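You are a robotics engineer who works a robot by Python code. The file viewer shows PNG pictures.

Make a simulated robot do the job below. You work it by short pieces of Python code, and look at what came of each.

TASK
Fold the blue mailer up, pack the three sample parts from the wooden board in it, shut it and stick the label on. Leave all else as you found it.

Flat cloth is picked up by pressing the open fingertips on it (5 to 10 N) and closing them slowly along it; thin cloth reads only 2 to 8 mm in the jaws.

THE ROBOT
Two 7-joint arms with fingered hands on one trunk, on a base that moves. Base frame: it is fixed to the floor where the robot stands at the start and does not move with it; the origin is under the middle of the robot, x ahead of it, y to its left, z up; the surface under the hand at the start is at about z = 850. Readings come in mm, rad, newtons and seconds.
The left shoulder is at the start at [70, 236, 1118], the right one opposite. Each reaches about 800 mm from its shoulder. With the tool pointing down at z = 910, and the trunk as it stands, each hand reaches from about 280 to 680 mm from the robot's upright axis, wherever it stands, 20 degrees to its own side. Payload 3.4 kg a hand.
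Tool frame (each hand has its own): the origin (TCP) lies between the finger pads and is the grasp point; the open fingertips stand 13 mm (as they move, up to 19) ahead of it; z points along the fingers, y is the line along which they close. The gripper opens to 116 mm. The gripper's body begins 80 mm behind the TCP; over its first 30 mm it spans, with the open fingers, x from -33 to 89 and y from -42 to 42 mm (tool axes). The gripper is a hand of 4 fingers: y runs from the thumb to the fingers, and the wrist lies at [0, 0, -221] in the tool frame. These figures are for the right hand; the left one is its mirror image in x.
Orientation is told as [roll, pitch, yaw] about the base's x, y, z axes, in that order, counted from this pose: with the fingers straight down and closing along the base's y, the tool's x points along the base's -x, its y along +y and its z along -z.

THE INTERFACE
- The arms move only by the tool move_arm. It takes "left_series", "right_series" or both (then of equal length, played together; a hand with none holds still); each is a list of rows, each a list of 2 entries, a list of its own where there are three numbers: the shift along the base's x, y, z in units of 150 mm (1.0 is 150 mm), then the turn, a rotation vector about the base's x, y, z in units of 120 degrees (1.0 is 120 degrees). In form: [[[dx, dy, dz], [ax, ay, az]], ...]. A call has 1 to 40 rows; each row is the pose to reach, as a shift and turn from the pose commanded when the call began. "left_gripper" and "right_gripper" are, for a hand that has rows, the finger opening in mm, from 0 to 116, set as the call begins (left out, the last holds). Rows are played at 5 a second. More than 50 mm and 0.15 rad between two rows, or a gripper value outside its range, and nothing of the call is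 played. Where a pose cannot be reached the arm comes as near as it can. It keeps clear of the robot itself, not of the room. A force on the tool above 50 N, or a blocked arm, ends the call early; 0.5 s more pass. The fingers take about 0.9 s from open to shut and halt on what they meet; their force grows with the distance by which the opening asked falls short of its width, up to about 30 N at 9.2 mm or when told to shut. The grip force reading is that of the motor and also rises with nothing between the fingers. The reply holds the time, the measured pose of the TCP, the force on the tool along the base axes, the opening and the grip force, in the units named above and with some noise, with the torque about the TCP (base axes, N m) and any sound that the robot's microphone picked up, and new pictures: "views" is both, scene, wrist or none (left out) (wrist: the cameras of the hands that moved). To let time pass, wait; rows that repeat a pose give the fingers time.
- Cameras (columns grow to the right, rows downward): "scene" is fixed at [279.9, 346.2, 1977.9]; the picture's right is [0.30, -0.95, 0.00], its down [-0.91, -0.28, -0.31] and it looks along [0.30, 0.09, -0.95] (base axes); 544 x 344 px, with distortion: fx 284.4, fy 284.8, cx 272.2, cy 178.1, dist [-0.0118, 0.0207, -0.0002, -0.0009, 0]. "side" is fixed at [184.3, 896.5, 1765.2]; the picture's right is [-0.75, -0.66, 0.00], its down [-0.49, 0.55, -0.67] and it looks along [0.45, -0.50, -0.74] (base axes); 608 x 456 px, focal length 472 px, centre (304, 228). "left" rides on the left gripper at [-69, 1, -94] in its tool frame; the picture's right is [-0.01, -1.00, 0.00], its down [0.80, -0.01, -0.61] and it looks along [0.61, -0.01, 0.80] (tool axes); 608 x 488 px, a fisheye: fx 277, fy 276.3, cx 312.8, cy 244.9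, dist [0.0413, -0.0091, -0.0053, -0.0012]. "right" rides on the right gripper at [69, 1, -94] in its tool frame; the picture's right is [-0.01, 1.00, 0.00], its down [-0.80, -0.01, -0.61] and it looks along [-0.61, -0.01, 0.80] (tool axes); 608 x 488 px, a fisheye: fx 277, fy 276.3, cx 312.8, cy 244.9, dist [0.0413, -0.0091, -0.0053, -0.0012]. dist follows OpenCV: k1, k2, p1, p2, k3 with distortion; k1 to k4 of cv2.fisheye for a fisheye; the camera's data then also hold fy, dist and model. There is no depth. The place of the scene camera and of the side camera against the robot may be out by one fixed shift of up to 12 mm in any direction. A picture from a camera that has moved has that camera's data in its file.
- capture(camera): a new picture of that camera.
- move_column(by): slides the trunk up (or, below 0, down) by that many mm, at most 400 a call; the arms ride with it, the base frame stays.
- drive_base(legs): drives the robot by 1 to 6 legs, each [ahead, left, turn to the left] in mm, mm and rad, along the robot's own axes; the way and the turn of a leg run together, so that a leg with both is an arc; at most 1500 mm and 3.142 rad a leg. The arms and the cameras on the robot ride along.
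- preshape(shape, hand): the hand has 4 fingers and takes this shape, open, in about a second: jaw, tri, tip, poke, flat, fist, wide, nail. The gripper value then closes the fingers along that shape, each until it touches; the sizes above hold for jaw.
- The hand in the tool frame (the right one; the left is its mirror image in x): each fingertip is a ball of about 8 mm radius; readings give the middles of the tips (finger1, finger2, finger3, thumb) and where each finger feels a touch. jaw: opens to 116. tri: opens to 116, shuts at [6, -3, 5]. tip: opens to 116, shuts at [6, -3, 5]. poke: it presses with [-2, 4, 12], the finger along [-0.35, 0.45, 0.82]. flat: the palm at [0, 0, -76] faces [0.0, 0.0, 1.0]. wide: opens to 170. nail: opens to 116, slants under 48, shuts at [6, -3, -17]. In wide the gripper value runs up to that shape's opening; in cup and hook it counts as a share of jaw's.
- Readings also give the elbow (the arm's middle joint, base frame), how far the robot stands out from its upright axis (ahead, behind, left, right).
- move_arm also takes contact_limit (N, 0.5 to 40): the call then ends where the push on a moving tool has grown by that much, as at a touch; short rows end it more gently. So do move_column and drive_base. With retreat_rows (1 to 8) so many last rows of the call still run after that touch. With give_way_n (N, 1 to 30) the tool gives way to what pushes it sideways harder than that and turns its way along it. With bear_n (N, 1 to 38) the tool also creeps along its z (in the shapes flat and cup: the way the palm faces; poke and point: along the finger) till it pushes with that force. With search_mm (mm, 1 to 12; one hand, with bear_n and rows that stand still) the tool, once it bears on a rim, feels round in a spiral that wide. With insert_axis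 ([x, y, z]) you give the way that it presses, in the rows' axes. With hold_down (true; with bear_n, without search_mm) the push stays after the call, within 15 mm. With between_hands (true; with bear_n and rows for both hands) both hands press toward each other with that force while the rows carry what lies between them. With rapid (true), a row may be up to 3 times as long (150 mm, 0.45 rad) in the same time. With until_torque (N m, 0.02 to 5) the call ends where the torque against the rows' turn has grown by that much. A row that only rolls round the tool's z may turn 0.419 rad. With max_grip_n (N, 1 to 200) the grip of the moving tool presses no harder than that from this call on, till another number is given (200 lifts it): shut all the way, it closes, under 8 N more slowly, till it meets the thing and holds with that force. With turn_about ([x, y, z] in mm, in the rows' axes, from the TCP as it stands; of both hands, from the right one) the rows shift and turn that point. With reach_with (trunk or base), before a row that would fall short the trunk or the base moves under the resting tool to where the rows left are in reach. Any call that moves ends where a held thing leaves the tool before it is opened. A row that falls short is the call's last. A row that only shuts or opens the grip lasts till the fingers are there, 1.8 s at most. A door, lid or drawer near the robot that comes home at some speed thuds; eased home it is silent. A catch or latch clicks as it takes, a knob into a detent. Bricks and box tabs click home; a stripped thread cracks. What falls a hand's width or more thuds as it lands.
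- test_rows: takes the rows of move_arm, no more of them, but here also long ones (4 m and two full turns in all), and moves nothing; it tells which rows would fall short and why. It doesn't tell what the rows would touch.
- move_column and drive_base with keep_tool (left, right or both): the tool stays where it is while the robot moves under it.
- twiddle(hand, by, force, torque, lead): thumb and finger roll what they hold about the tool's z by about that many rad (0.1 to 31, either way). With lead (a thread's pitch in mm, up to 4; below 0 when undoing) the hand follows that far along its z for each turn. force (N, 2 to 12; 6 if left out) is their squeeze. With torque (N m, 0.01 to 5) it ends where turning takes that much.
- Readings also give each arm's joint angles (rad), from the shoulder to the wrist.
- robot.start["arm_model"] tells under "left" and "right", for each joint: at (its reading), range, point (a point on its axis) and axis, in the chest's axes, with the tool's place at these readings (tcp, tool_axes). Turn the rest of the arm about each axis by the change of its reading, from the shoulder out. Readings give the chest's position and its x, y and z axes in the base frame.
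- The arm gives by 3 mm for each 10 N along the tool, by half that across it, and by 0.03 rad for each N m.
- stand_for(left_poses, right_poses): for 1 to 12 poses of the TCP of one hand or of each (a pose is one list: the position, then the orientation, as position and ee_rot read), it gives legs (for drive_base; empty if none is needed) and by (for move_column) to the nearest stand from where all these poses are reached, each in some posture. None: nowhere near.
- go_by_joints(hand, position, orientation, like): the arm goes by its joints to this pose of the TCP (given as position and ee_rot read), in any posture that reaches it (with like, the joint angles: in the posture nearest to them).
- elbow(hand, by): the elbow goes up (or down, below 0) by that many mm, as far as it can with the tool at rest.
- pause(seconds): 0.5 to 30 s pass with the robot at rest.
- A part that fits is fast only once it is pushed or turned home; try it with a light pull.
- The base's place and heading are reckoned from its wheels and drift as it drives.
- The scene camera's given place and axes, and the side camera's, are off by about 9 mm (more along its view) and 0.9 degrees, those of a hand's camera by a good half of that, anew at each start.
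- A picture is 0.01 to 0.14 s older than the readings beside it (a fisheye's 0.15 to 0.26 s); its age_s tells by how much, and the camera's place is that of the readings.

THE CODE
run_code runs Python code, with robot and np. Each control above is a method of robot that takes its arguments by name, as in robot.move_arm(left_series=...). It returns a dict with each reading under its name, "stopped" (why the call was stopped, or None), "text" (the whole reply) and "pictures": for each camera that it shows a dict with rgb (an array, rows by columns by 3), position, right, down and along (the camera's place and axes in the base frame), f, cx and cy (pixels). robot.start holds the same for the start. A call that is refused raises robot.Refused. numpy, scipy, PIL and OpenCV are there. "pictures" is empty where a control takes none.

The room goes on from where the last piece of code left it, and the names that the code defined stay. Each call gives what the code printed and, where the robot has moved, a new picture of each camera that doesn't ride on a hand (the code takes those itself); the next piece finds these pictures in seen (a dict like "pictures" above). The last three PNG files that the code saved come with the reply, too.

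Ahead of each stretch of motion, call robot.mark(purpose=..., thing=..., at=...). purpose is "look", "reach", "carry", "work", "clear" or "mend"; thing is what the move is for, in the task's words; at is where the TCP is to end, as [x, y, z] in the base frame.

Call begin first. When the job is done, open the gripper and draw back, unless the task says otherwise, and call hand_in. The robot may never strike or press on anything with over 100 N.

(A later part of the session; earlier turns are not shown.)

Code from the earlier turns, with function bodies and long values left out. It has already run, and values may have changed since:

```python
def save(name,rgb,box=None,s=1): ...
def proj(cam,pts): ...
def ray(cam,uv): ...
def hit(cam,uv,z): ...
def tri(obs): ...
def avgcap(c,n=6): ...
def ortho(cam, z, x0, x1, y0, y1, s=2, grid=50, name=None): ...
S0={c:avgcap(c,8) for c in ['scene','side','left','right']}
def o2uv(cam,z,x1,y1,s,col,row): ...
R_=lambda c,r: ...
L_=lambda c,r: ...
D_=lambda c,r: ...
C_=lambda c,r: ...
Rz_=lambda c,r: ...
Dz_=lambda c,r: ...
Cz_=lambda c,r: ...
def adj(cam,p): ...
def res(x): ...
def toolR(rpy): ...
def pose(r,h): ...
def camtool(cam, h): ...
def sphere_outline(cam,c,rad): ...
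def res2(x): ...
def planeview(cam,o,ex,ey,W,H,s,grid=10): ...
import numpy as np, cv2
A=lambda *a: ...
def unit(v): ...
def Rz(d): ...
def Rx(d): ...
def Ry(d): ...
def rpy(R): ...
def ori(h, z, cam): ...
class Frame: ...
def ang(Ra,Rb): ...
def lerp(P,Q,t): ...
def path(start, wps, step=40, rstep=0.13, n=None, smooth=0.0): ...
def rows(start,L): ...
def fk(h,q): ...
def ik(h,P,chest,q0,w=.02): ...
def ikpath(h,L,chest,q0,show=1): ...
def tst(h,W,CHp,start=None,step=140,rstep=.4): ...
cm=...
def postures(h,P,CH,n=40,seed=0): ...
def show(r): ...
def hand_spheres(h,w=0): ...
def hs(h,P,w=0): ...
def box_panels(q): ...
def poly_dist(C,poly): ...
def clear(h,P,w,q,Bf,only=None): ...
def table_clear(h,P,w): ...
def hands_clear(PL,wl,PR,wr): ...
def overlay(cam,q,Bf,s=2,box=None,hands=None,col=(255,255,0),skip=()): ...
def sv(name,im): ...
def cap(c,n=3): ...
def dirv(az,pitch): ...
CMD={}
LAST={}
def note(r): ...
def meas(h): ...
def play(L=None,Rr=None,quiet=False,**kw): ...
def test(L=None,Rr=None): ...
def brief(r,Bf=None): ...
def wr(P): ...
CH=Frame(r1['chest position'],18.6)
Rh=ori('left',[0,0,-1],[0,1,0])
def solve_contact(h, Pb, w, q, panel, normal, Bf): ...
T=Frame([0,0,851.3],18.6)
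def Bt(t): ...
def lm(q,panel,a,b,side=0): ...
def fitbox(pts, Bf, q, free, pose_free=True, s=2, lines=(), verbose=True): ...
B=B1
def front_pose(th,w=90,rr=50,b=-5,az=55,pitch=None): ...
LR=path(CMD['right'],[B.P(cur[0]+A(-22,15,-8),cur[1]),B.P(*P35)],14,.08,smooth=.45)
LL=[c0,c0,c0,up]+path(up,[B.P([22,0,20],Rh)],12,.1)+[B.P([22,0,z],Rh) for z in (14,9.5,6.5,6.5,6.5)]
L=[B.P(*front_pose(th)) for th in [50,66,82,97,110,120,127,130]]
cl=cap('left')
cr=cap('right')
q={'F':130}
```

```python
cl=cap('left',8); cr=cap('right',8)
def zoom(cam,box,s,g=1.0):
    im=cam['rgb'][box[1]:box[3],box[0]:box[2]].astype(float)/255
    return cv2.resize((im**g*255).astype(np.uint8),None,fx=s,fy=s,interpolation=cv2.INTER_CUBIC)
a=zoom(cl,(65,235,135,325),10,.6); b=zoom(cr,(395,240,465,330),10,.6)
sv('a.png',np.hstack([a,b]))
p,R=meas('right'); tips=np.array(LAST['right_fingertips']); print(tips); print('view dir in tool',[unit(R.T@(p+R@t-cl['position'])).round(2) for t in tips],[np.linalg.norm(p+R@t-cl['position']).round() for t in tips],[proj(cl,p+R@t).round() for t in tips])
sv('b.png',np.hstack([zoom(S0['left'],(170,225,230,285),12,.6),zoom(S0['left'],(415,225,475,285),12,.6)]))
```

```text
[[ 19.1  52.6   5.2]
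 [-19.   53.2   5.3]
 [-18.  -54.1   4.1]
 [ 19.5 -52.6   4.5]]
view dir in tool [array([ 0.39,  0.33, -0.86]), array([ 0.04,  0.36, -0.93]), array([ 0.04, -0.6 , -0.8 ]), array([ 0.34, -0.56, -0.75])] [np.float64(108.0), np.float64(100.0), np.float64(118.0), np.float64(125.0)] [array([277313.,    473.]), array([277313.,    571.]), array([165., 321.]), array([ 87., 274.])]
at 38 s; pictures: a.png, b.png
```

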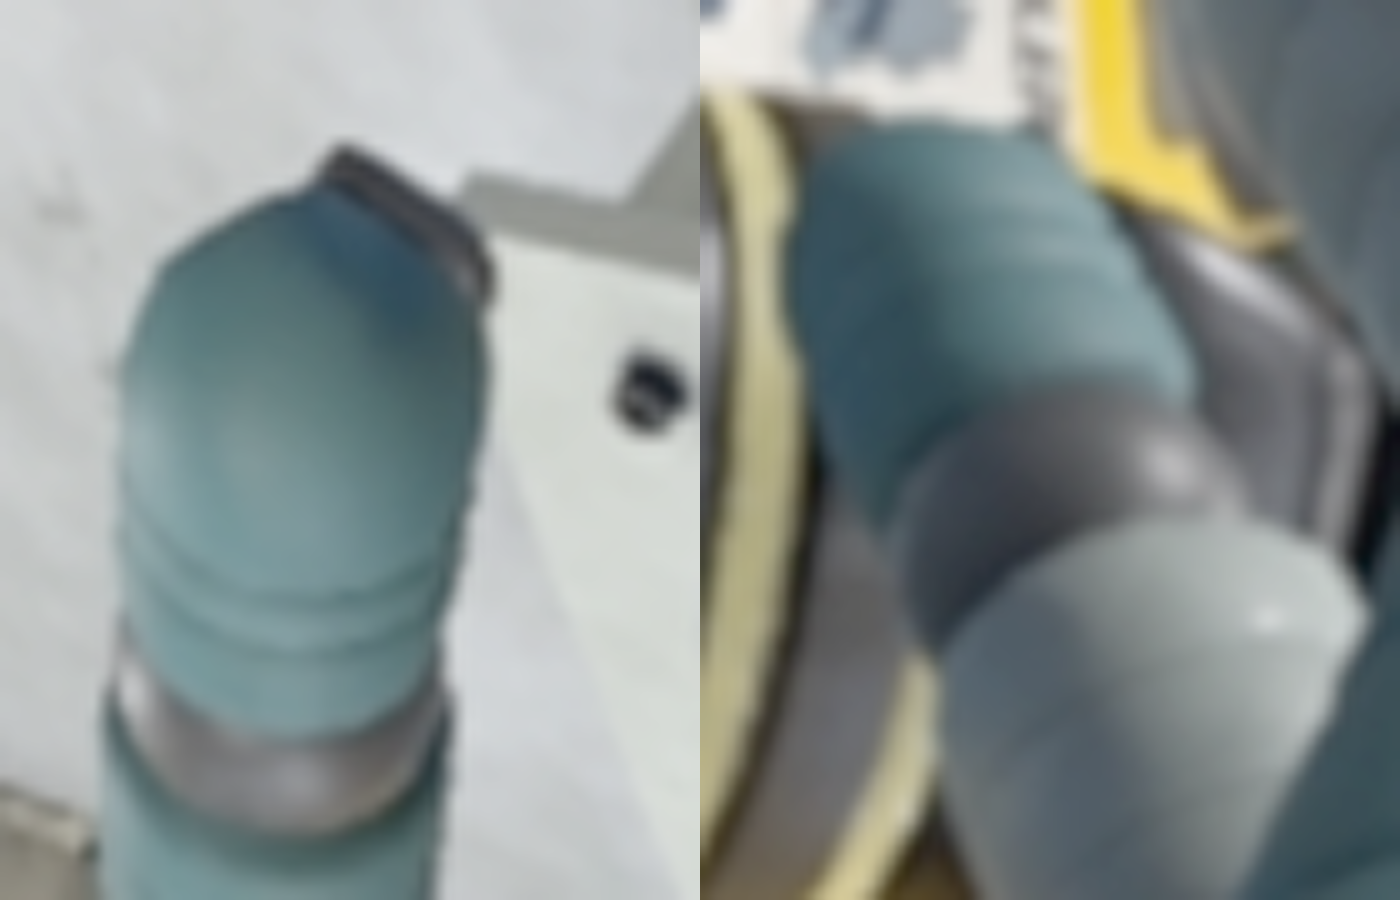

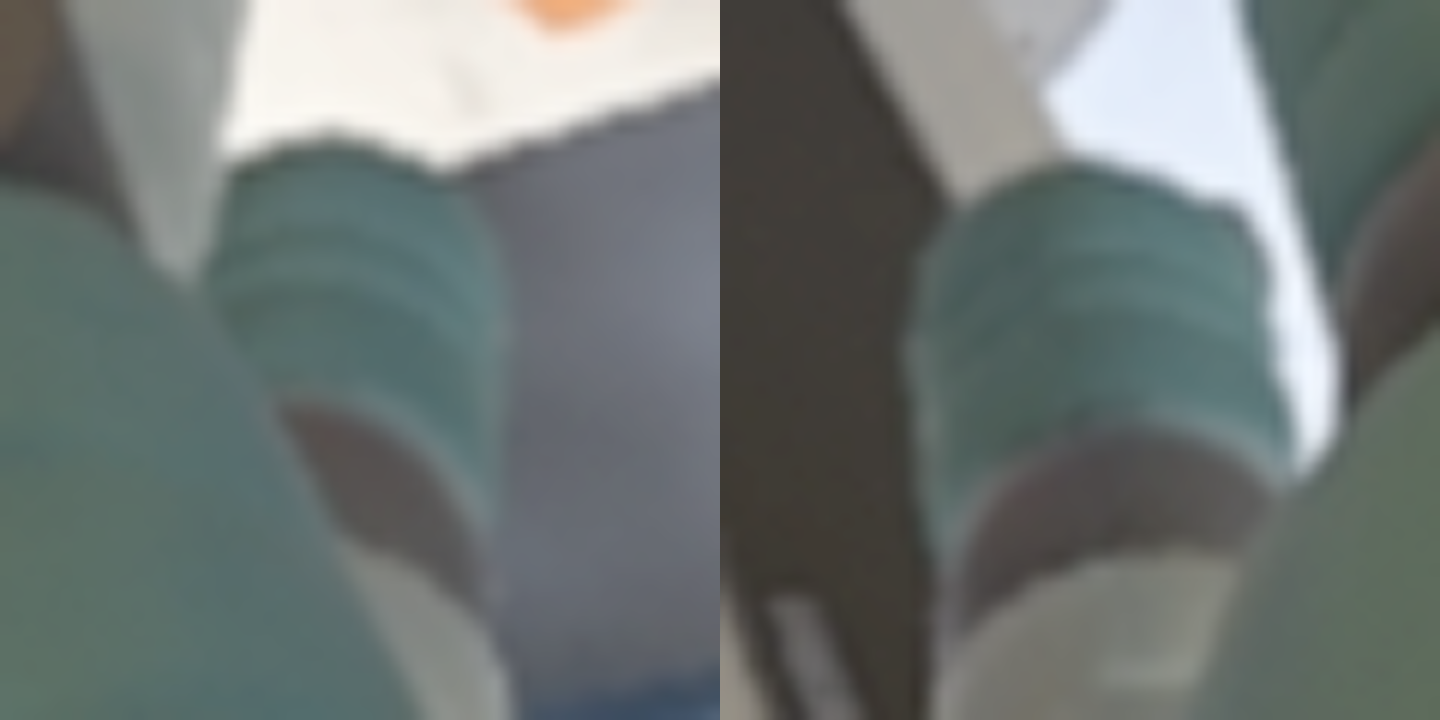

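```python
CMD['right']=(CMD['right'][0]+B.R@A(.8,0,2.2),CMD['right'][1])
BT=Frame(T.p(436,-100,0),18.6)
W=[B.P([-105,-12,112],ori('right',dirv(57,8),cm)),B.P([-125,-70,150],ori('right',dirv(65,8),cm)),B.P([-30,-190,150],ori('right',dirv(75,15),cm)),BT.P([123,-215,85],ori('right',dirv(88,20),cm))]
LR=path(CMD['right'],W,32,.12,smooth=.45)
for P in LR: print(B.inv(P[0]).round(),round(np.linalg.norm(wr(P)-CH.p(67,-238,0))),table_clear('right',P,60)[0],min(clear('right',P,75,{'F':88},B).values()),min(clear('right',P,75,{'F':75},B).values()),hands_clear(meas('left'),0,P,75))
test(Rr=LR)
```

```text
[-88.  -8. 111.] 290 54.1 (np.float64(-8.5), 6) (np.float64(-8.7), 3) 43.7
[-109.  -26.  122.] 280 67.3 (np.float64(6.2), 7) (np.float64(-0.3), 7) 66.3
[-117.  -51.  137.] 282 82.2 (np.float64(21.9), 7) (np.float64(15.7), 7) 77.1
[-111.  -79.  146.] 302 89.6 (np.float64(25.3), 7) (np.float64(23.8), 7) 80.3
[ -96. -106.  149.] 330 93.4 (np.float64(25.3), 7) (np.float64(24.3), 3) 83.2
[ -77. -130.  150.] 361 92.7 (np.float64(30.3), 7) (np.float64(28.2), 7) 89.3
[ -58. -154.  149.] 393 92.9 (np.float64(25.1), 7) (np.float64(30.7), 7) 99.7
[ -37. -176.  144.] 426 89.5 (np.float64(34.8), 7) (np.float64(44.3), 7) 113.5
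[ -15. -195.  135.] 458 81.6 (np.float64(49.5), 7) (np.float64(59.4), 7) 122.2
[   8. -209.  120.] 487 68.3 (np.float64(63.2), 3) (np.float64(63.2), 3) 124.4
[  30. -220.  103.] 514 52.1 (np.float64(46.8), 7) (np.float64(46.8), 7) 129.5
[  53. -231.   85.] 542 36.0 (np.float64(29.7), 7) (np.float64(29.7), 7) 140.4
12 rows: every row is in reach
at 38 s; pictures: scene, side
```

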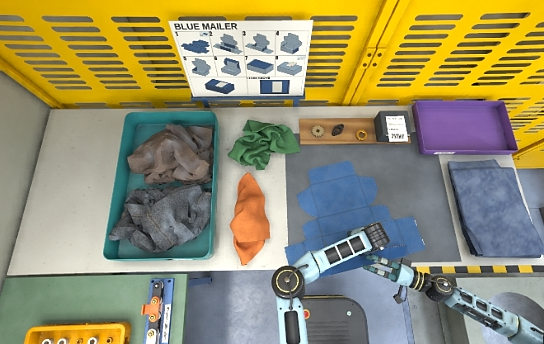

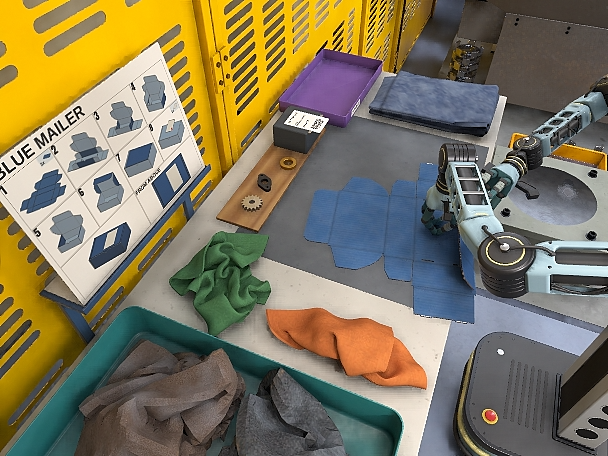

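```python
robot.mark(purpose='clear',thing='front wall of the mailer',at=LR[-1][0].tolist())
r=play(Rr=LR); print(r['right_joint angles'],r['right_elbow'])
cl=cap('left'); cr=cap('right')
q={'F':88}
sv('a.png',overlay(cr,q,B,2,hands=[])); sv('b.png',overlay(cl,q,B,2))
```

```text
t 41.5 stopped: None ["right joints allow a turn about the tool's z of: [1.571, -4.538]"]
  left box pos [22.6  0.1 15.3] err [0.6 0.1 8.8] 0.005 F [-0.3  3.4 29.7] T [-0.02  0.05  0.06] w 0.0 g 30.4
  right box pos [  54.2 -230.1   83.1] err [ 1.4  1.1 -1.9] 0.005 F [-0.  -0.4 -0.3] T [ 0.   -0.01  0.  ] w 89.4 g 0.1
[0.873, 0.777, -0.855, 0.918, -0.827, 1.485, 1.428] [400.0, -390.2, 1067.0]
at 42 s; pictures: scene, side, a.png, b.png
```

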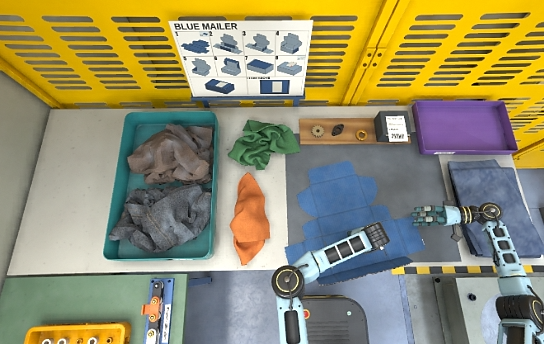

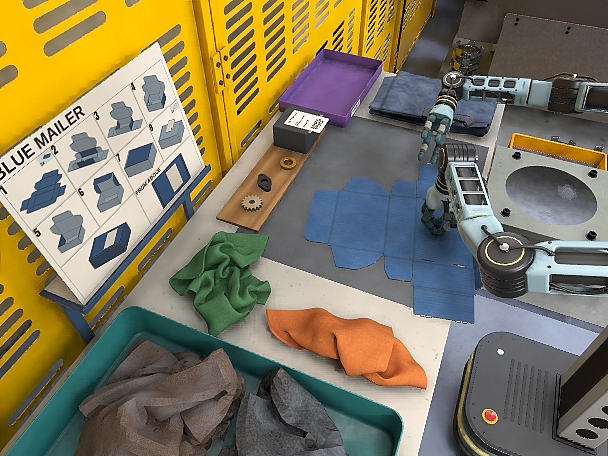

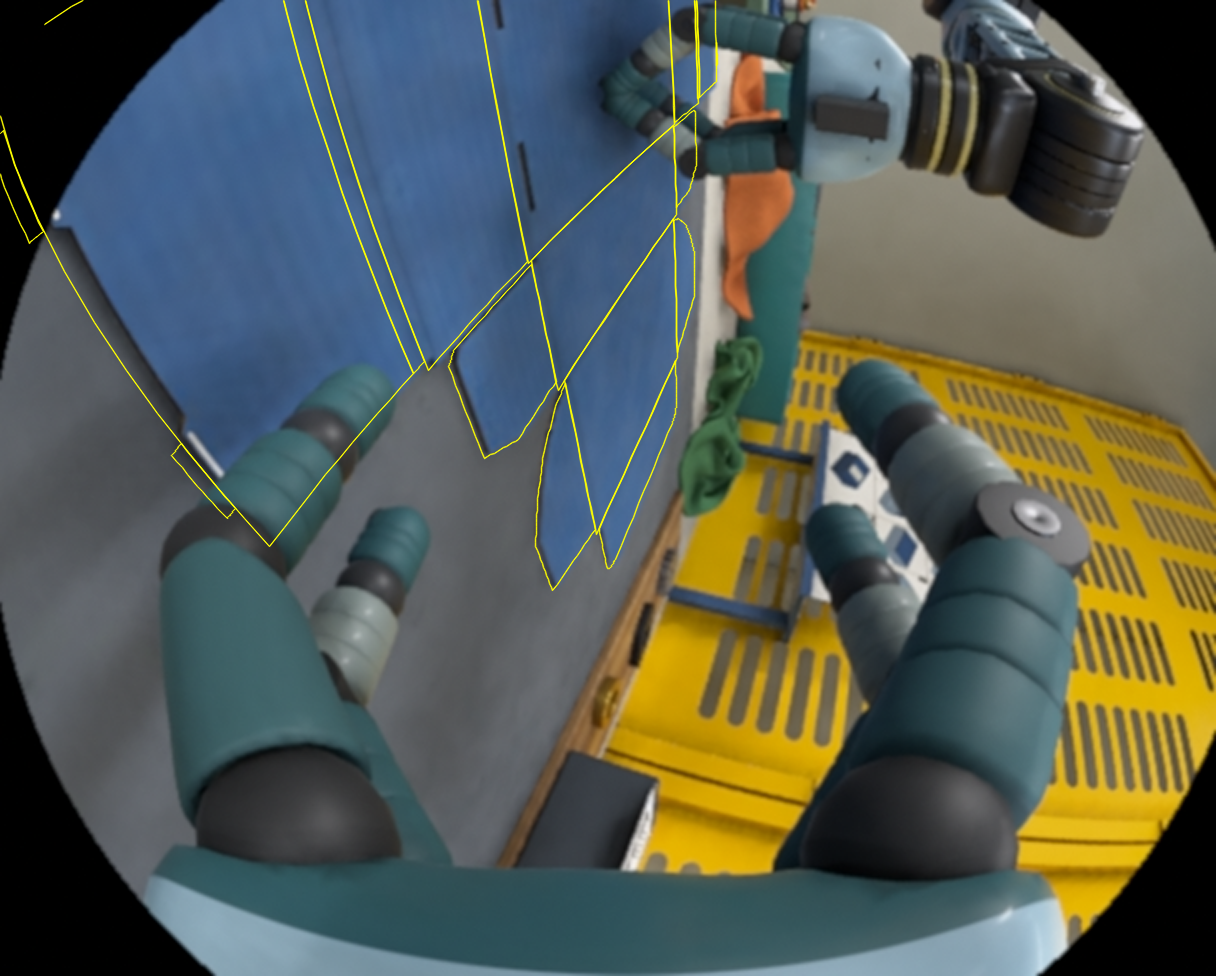

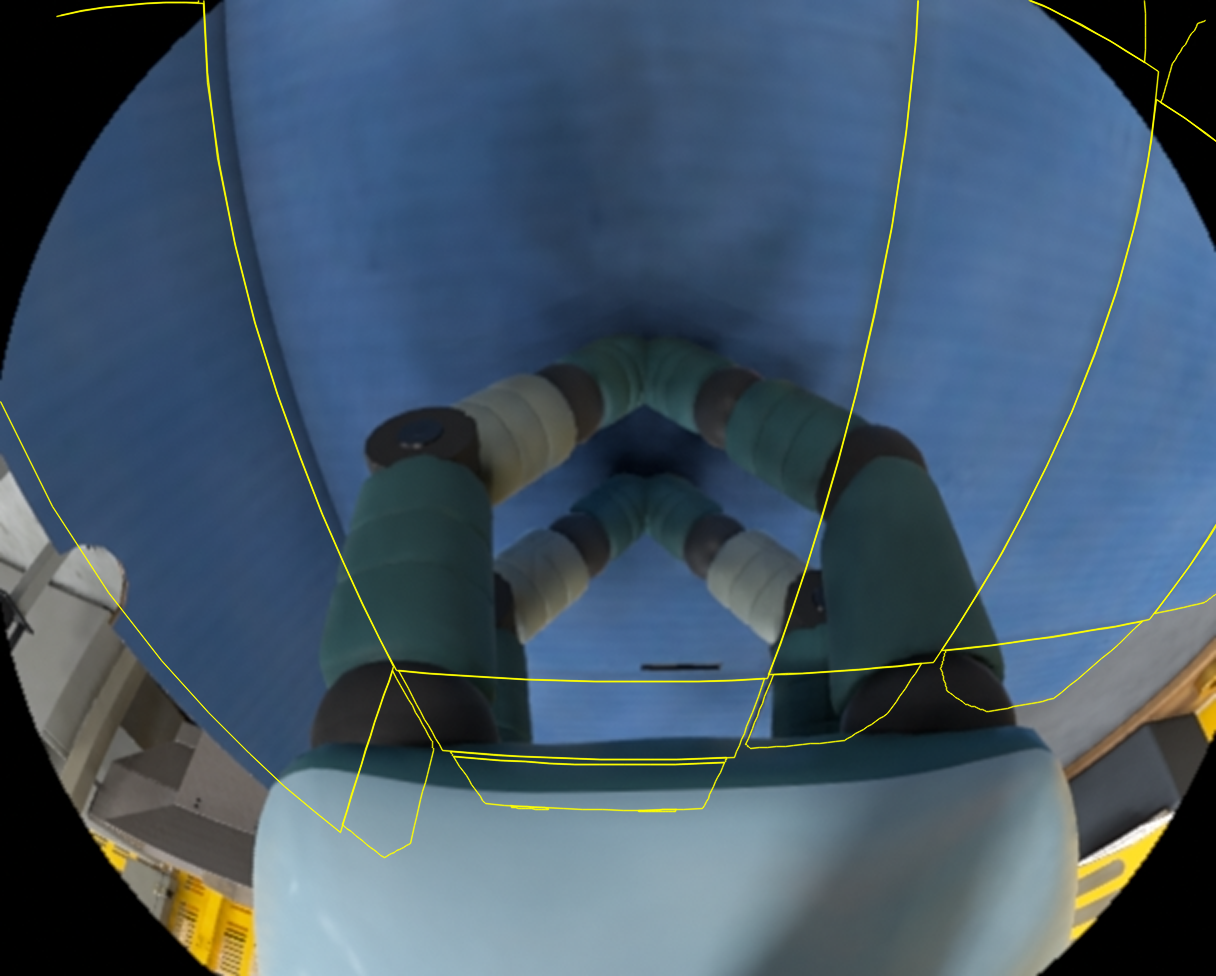

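```python
cs=cap('scene',4); cd=cap('side',4)
_,q=fitbox([(cl,(60,552),'F',-143,11,1),(cl,(112,625),'F',-143,-11,1),(cl,(122,572),'F',-132,0,1)],B,{'F':70},['F'],pose_free=False)
sv('a.png',np.vstack([overlay(cs,{'F':f},B,7,(280,245,430,300)) for f in (55,65,75)]))
sv('b.png',np.hstack([overlay(cd,{'F':f},B,7,(440,130,510,340)) for f in (55,65,75)]))
KEEP=[dict(l=cl,r=cr,s=cs,d=cd,B=B,r_=dict(LAST))]
```

```text
shift [ 0.  0. -0.] T [ 457.  -100.9    0. ] 12.6 {'F': 67.3} res [1.4 1.1 1.2] []
at 42 s; pictures: a.png, b.png
```

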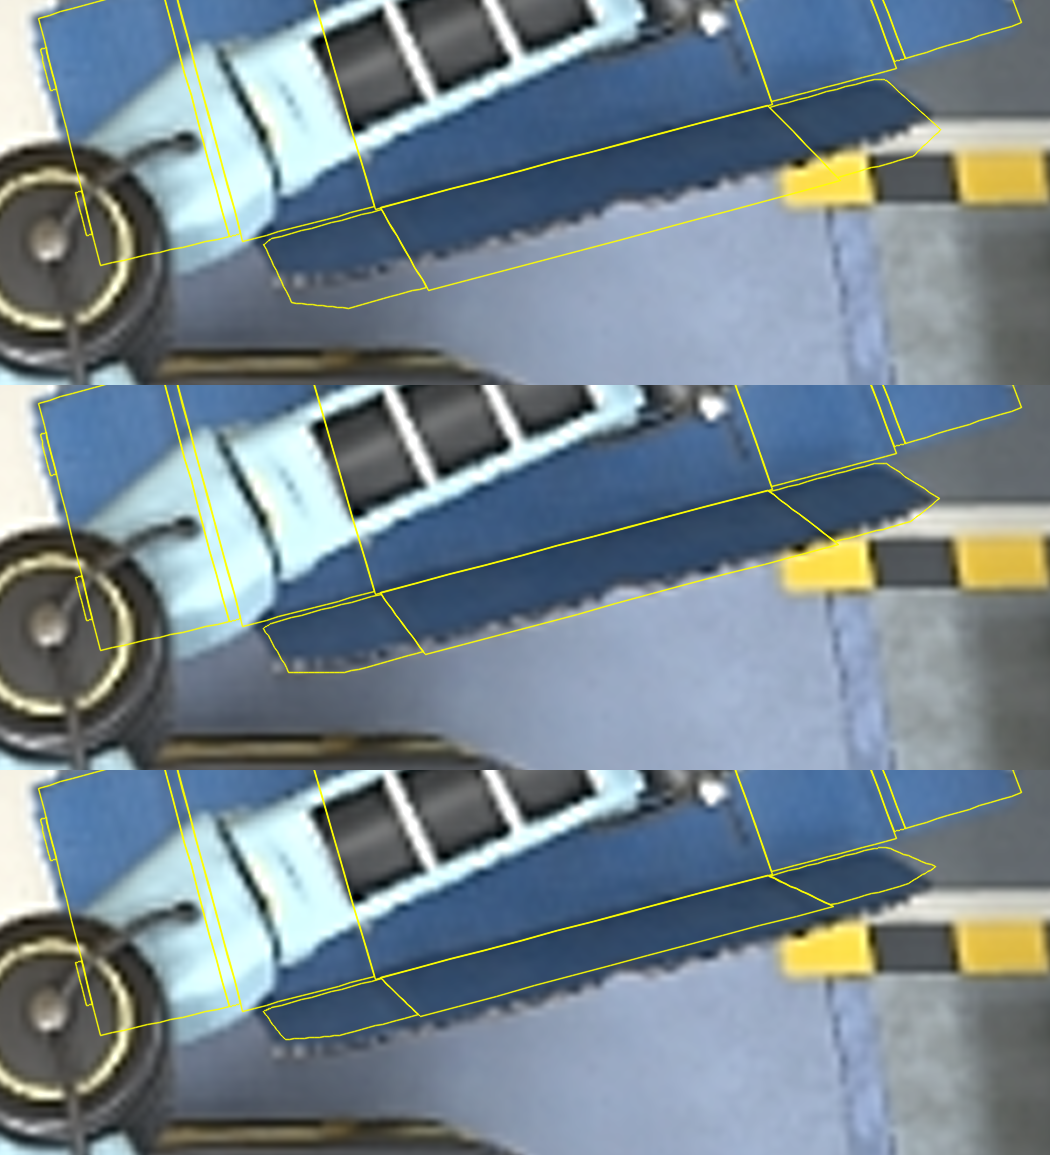

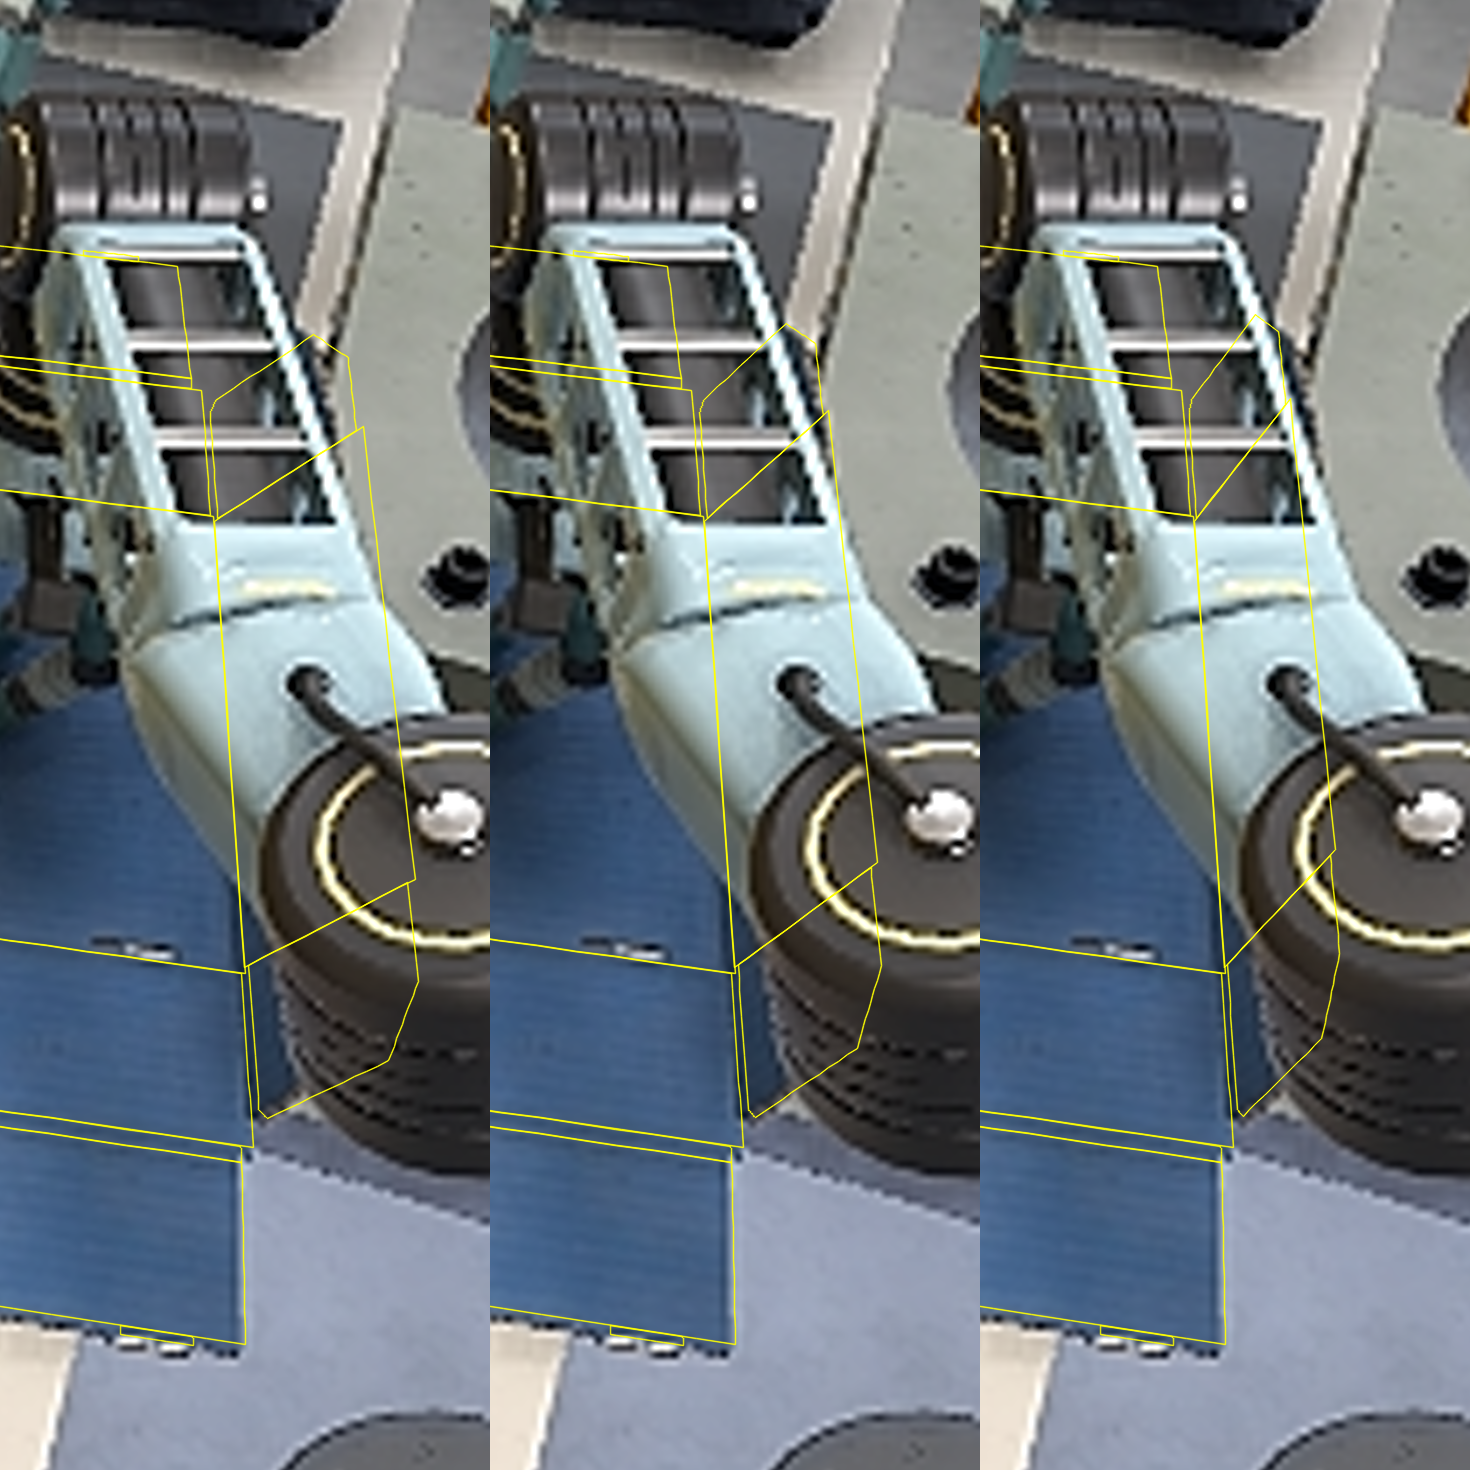

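```python
CMD['right']=(CMD['right'][0]+B.R@A(1.,.8,-1.5),CMD['right'][1])
q={'F':67}
pw=lm(q,'F',-73.2-45,-20); print(pw)
Rl=ori('left',dirv(0,84),[0,1,0])
PIN=(pw-5*Rl[:,2],Rl)
LL=path(CMD['left'],[B.P([18,0,60],Rh),B.P([-10,-8,112],Rh),B.P([-100,-20,112],Rl),B.P(*PIN)],28,.1,smooth=.45)
for P in LL: print(B.inv(P[0]).round(),min(clear('left',P,46,q,B).values()))
test(L=LL)
CH2=Frame(CH.p(110,0,0),18.6)
def tipped(f,h=80,roll=15):
    Bm=Frame(B.o+(BT.o-B.o)*f,B.deg+(BT.deg-B.deg)*f)
    return Bm.P(PIN[0]+A(0,0,h*f),Ry(5*f)@Rx(-roll*f)@PIN[1])
print([round(np.linalg.norm(wr(tipped(f))-CH2.p(67,234,0))) for f in (0,.5,1)], tipped(1)[1][:,2]@T.R)
ikpath('left',[tipped(f) for f in (0,.5,1)],CH2,LAST['left_joint angles']);
```

```text
[-90.783 -20.     42.723]
[20.  0. 34.] (np.float64(18.3), 7)
[15. -1. 61.] (np.float64(45.2), 7)
[ 4. -4. 86.] (np.float64(64.4), 7)
[-14.  -8. 105.] (np.float64(55.3), 7)
[-41. -12. 111.] (np.float64(40.0), 7)
[-68. -16. 111.] (np.float64(29.6), 7)
[-92. -19. 101.] (np.float64(26.0), 7)
[-95. -20.  75.] (np.float64(15.5), 7)
[-91. -20.  48.] (np.float64(13.9), 5)
9 rows: every row is in reach
[344, 297, 261] [ 0.02  -0.257 -0.966]
0 [ 1.11  0.07 -1.54  2.07 -2.07  1.84  2.15] 0.0 0.0 [ 370.  274. 1067.]
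1 [ 1.11  0.18 -1.43  2.27 -2.02  1.81  2.09] 0.0 0.0 [ 362.  304. 1072.]
2 [ 1.1   0.28 -1.29  2.41 -1.92  1.76  2.  ] 0.0 0.0 [ 350.  330. 1074.]
at 42 s; pictures: scene, side
```

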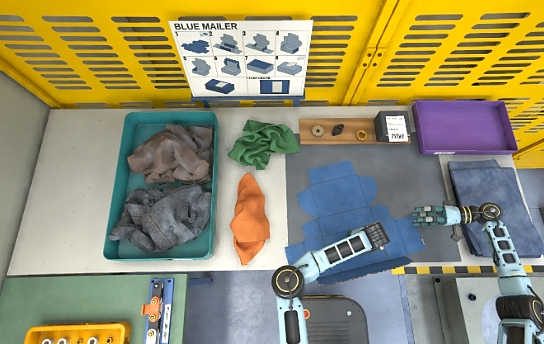

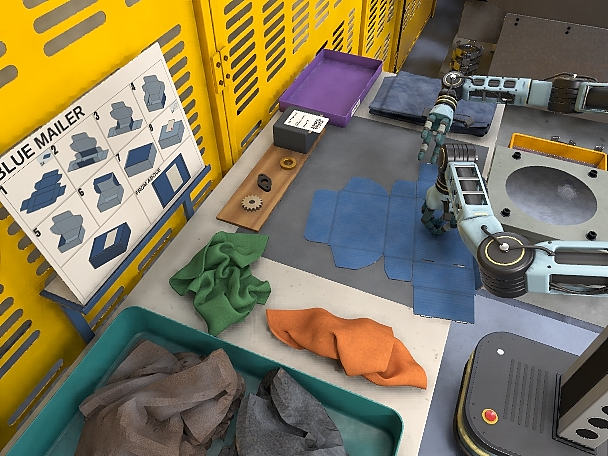

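```python
robot.mark(purpose='reach',thing='front wall of the mailer',at=LL[-1][0].tolist())
r=play(L=LL,left_gripper=48)
pl0=meas('left'); cl0=cap('left')
robot.mark(purpose='reach',thing='lid of the mailer',at=BT.p(233,-215,85).tolist())
r=note(robot.drive_base(legs=[[110,0,0]],keep_tool='left'))
CMD['right']=(CMD['right'][0]+T.R@A(110,0,0),CMD['right'][1]); brief(r); print(r['robot x, y, heading'],r['chest position'],r['left_joint angles'],r['left_elbow'])
cl=cap('left'); cr=cap('right')
sv('a.png',overlay(cr,q,B,2,hands=[])); sv('b.png',overlay(cl,q,B,2)); sv('c.png',overlay(cl0,q,B,2))
```

```text
t 44.1 stopped: None ["left joints allow a turn about the tool's z of: [4.887, -1.396]"]
  left box pos [-93.6 -20.5  42.8] err [-2.3 -0.5 -4.9] 0.007 F [-0.1 -0.4 -0.5] T [ 0.03 -0.01  0.  ] w 48.0 g 0.0
  right box pos [  56.2 -233.7   81.8] err [ 2.3 -3.3 -1.7] 0.007 F [-0.   0.4 -0.2] T [0.   0.   0.01] w 89.4 g 0.0
t 47.1 stopped: None []
  left box pos [-90.9 -21.8  43.9] err [ 0.4 -1.8 -3.8] 0.007 F [-0.2  0.   1.2] T [-0.02 -0.03  0.01] w 48.0 g 0.0
  right box pos [ 167.  -257.5   82.3] err [ 5.8 -3.1 -1.2] 0.007 F [-0.3  0.7  0. ] T [-0.    0.05  0.  ] w 89.4 g 0.0
[145.7, -37.0, 0.329] [149.0, -41.1, 1189.7] [1.196, 0.068, -1.613, 2.086, -2.014, 1.759, 2.213] [383.8, 275.7, 1088.1]
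at 47 s; pictures: scene, side, a.png, b.png, c.png
```

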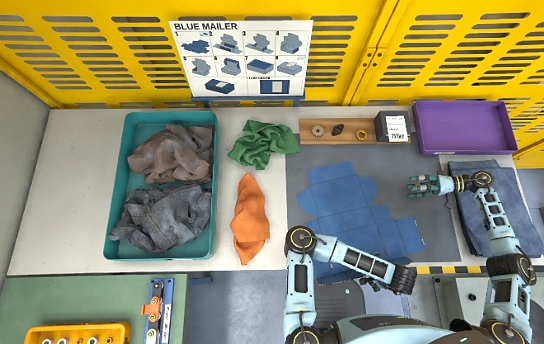

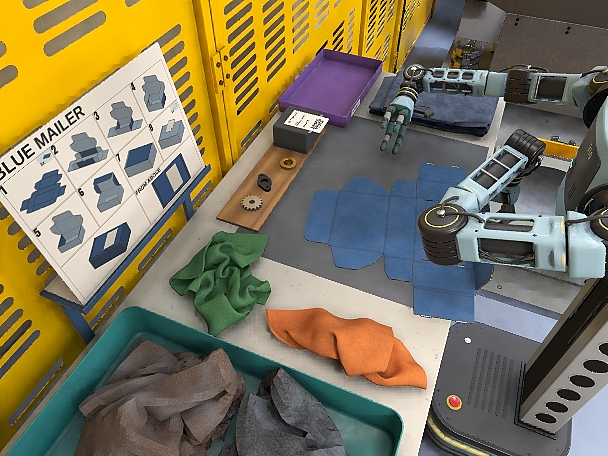

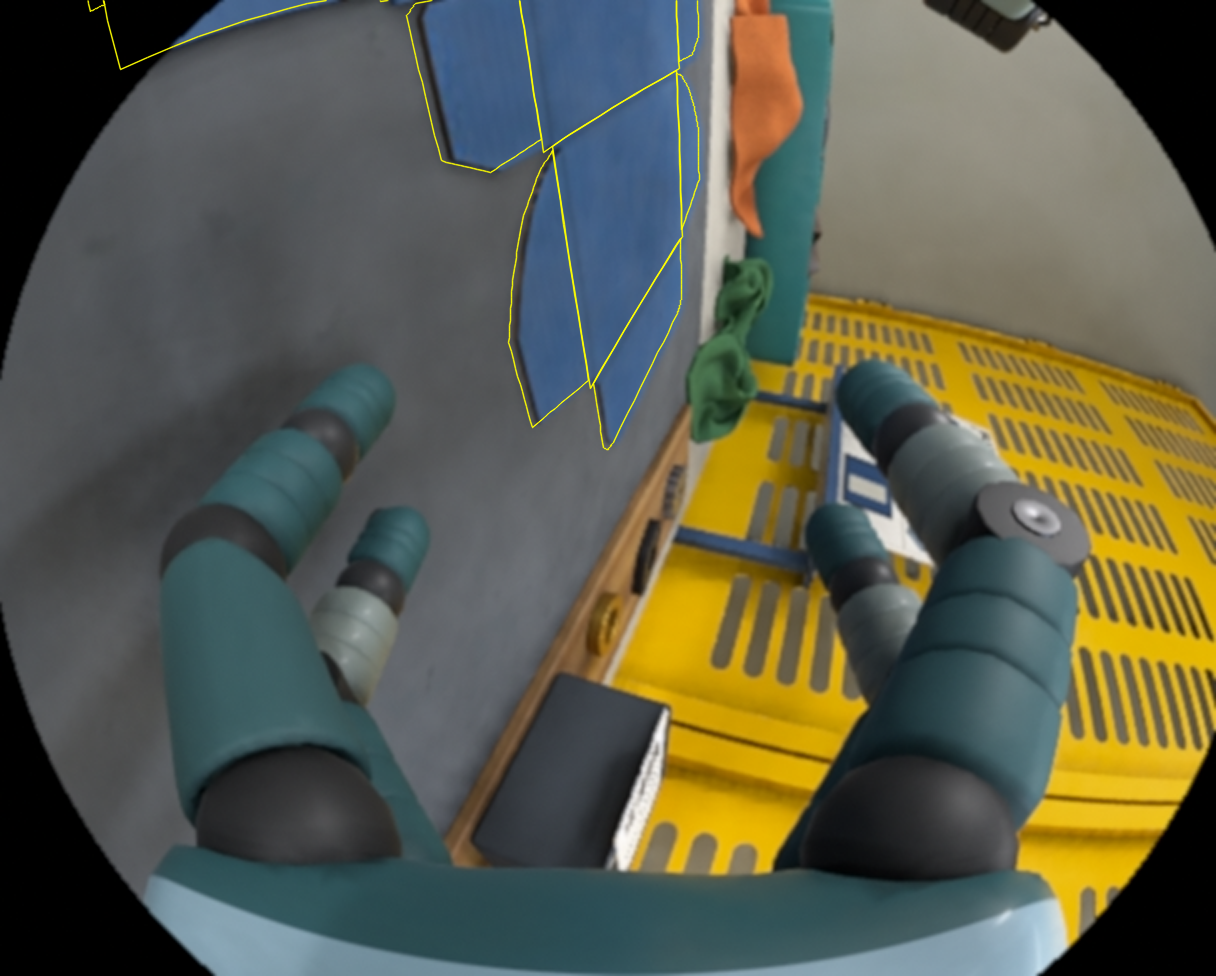

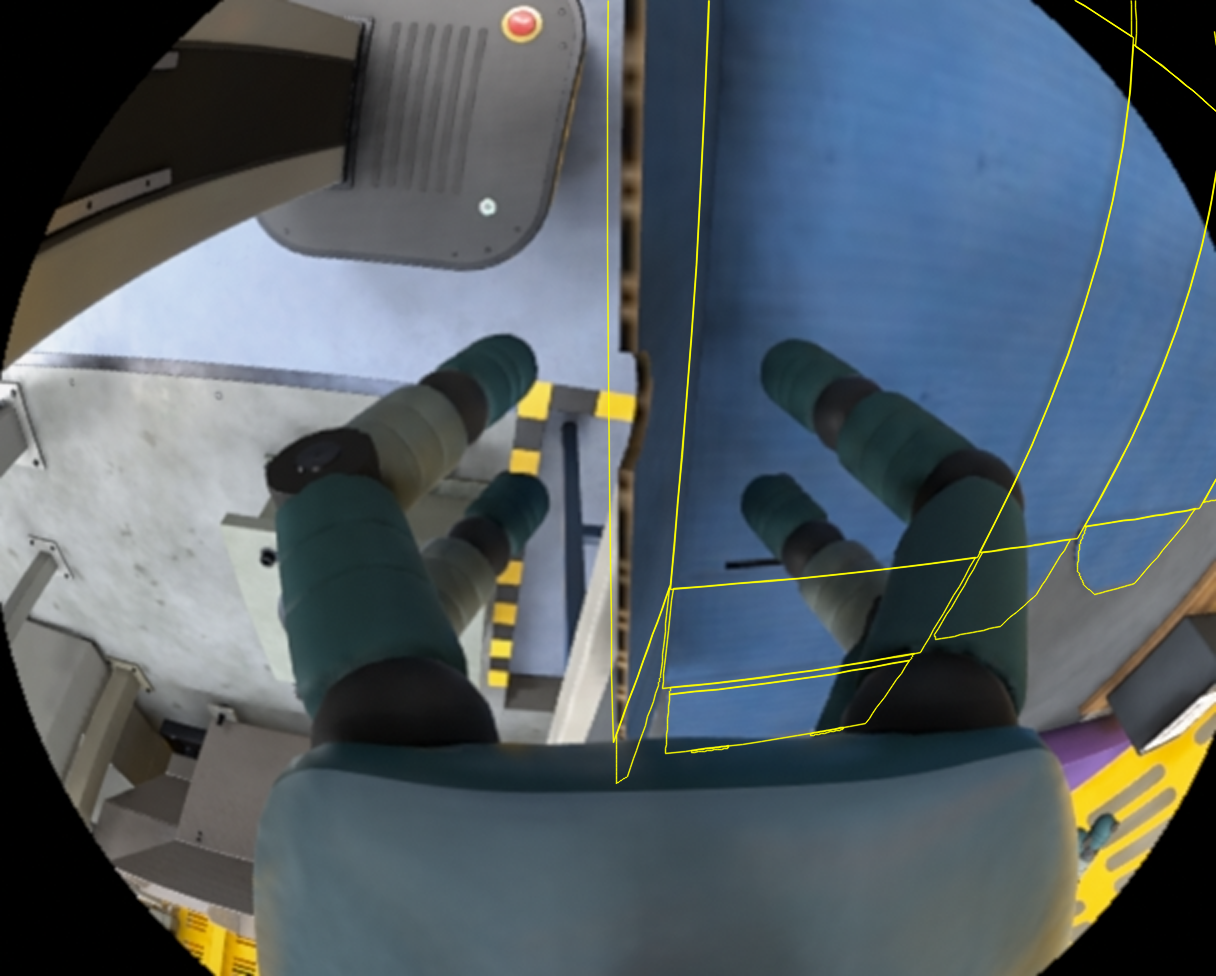

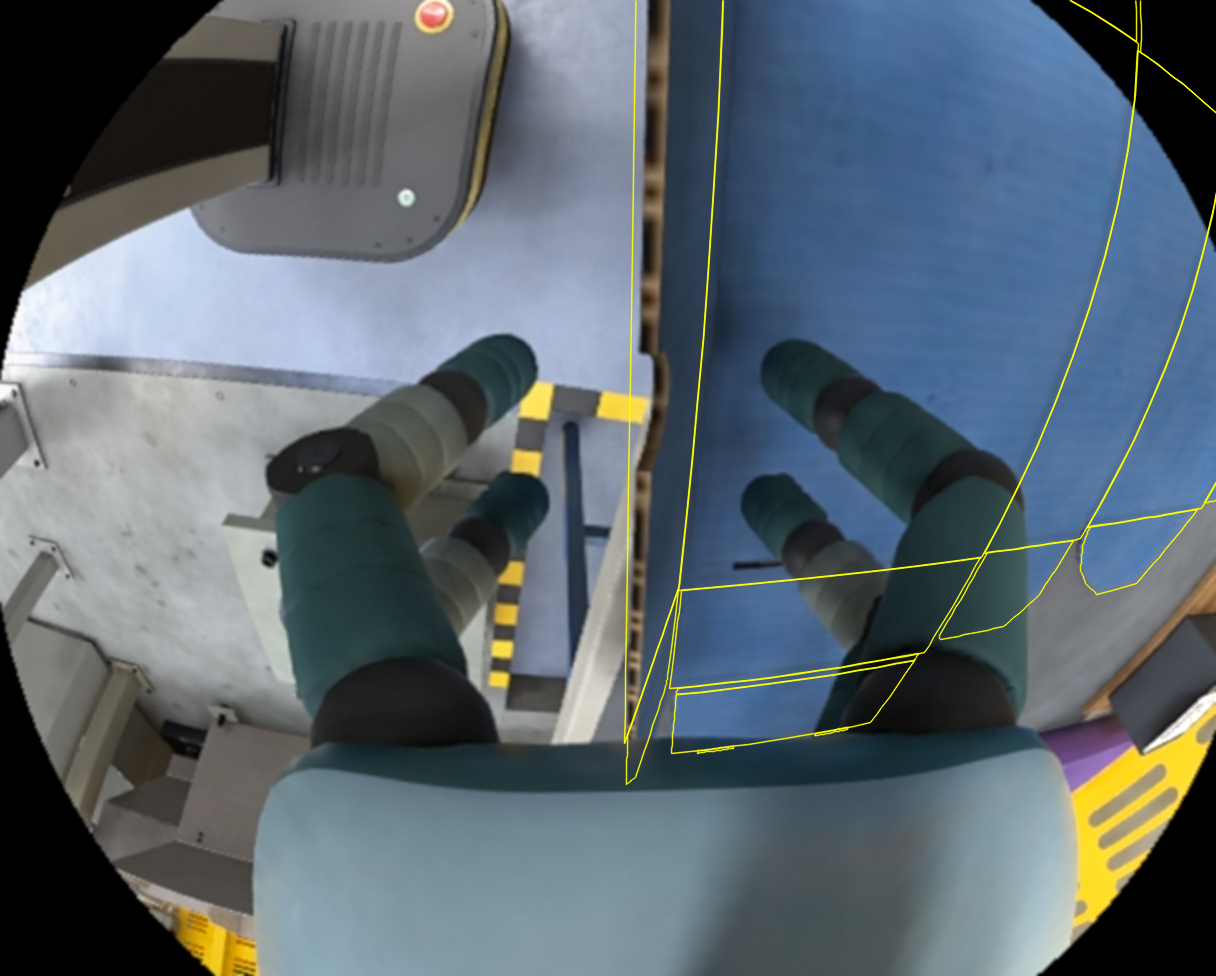

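```python
for h in ('left','right'): CMD[h]=(meas(h)[0],CMD[h][1])
CH=Frame([147.3,-39,1189.5],18.7)
PIN=B.I(CMD['left']); print(PIN[0])
robot.mark(purpose='carry',thing='tip the mailer blank so that its lid can be gripped',at=tipped(1)[0].tolist())
r=play(L=[CMD['left']],left_gripper=0,max_grip_n=22)
def tipped(f,h=82,roll=15):
    Bm=Frame(B.o+(BT.o-B.o)*f,B.deg+(BT.deg-B.deg)*f)
    return Bm.P(PIN[0]+A(0,0,h*min(1,f*1.15)),Ry(5*f)@Rx(-roll*f*f)@PIN[1])
LL=[tipped(f) for f in (.06,.16,.3,.45,.6,.75,.87,.96,1)]
test(L=LL)
r=play(L=LL+[LL[-1]]*2)
cr=cap('right'); cl=cap('left')
sv('a.png',overlay(cr,q,BT,2,hands=[])); sv('b.png',overlay(cl,q,BT,2,skip=list(box_panels({}))))
```

```text
[-90.938 -21.773  43.9  ]
t 49.3 stopped: None ['left_mean force: [-0.07, -0.03, 0.13]', 'left_touch: [[-19.0, 4.2, 3.2], [18.9, 3.9, 3.7], [19.1, -0.1, 5.9], [-17.7, 0.1, 7.2]]', 'right_mean force: [-0.21, 0.23, -0.16]', "left joints allow a turn about the tool's z of: [5.236, -0.873]"]
  left box pos [-90.3 -22.3  44.2] err [ 0.6 -0.5  0.3] 0.005 F [ 1.1 -0.3  0.2] T [ 0.09 -0.03 -0.07] w 0.2 g 22.1
  right box pos [ 167.4 -257.5   82. ] err [ 0.4 -0.  -0.3] 0.007 F [-0.  -1.  -0.2] T [ 0.04 -0.03  0.04] w 89.4 g 0.0
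9 rows: every row is in reach
t 52.2 stopped: None ['left_mean force: [-0.13, -0.13, -0.1]', 'left_touch: [[-19.4, 3.8, 3.2], [17.2, 2.6, 2.3], [18.5, -0.2, 3.6], [-18.6, 1.0, 5.2]]', 'right_mean force: [-0.04, -0.03, 0.15]', "left joints allow a turn about the tool's z of: [4.363, -1.047]"]
  left box pos [-114.2    5.6  124.5] err [-0.4  1.6 -1.4] 0.006 F [-0.1  0.3 -0.4] T [ 0.12 -0.06  0.04] w 0.2 g 21.8
  right box pos [ 167.3 -257.4   82.1] err [ 0.3  0.1 -0.2] 0.007 F [ 0.4  0.1 -0.5] T [ 0.    0.   -0.03] w 89.4 g 0.1
at 52 s; pictures: scene, side, a.png, b.png
```

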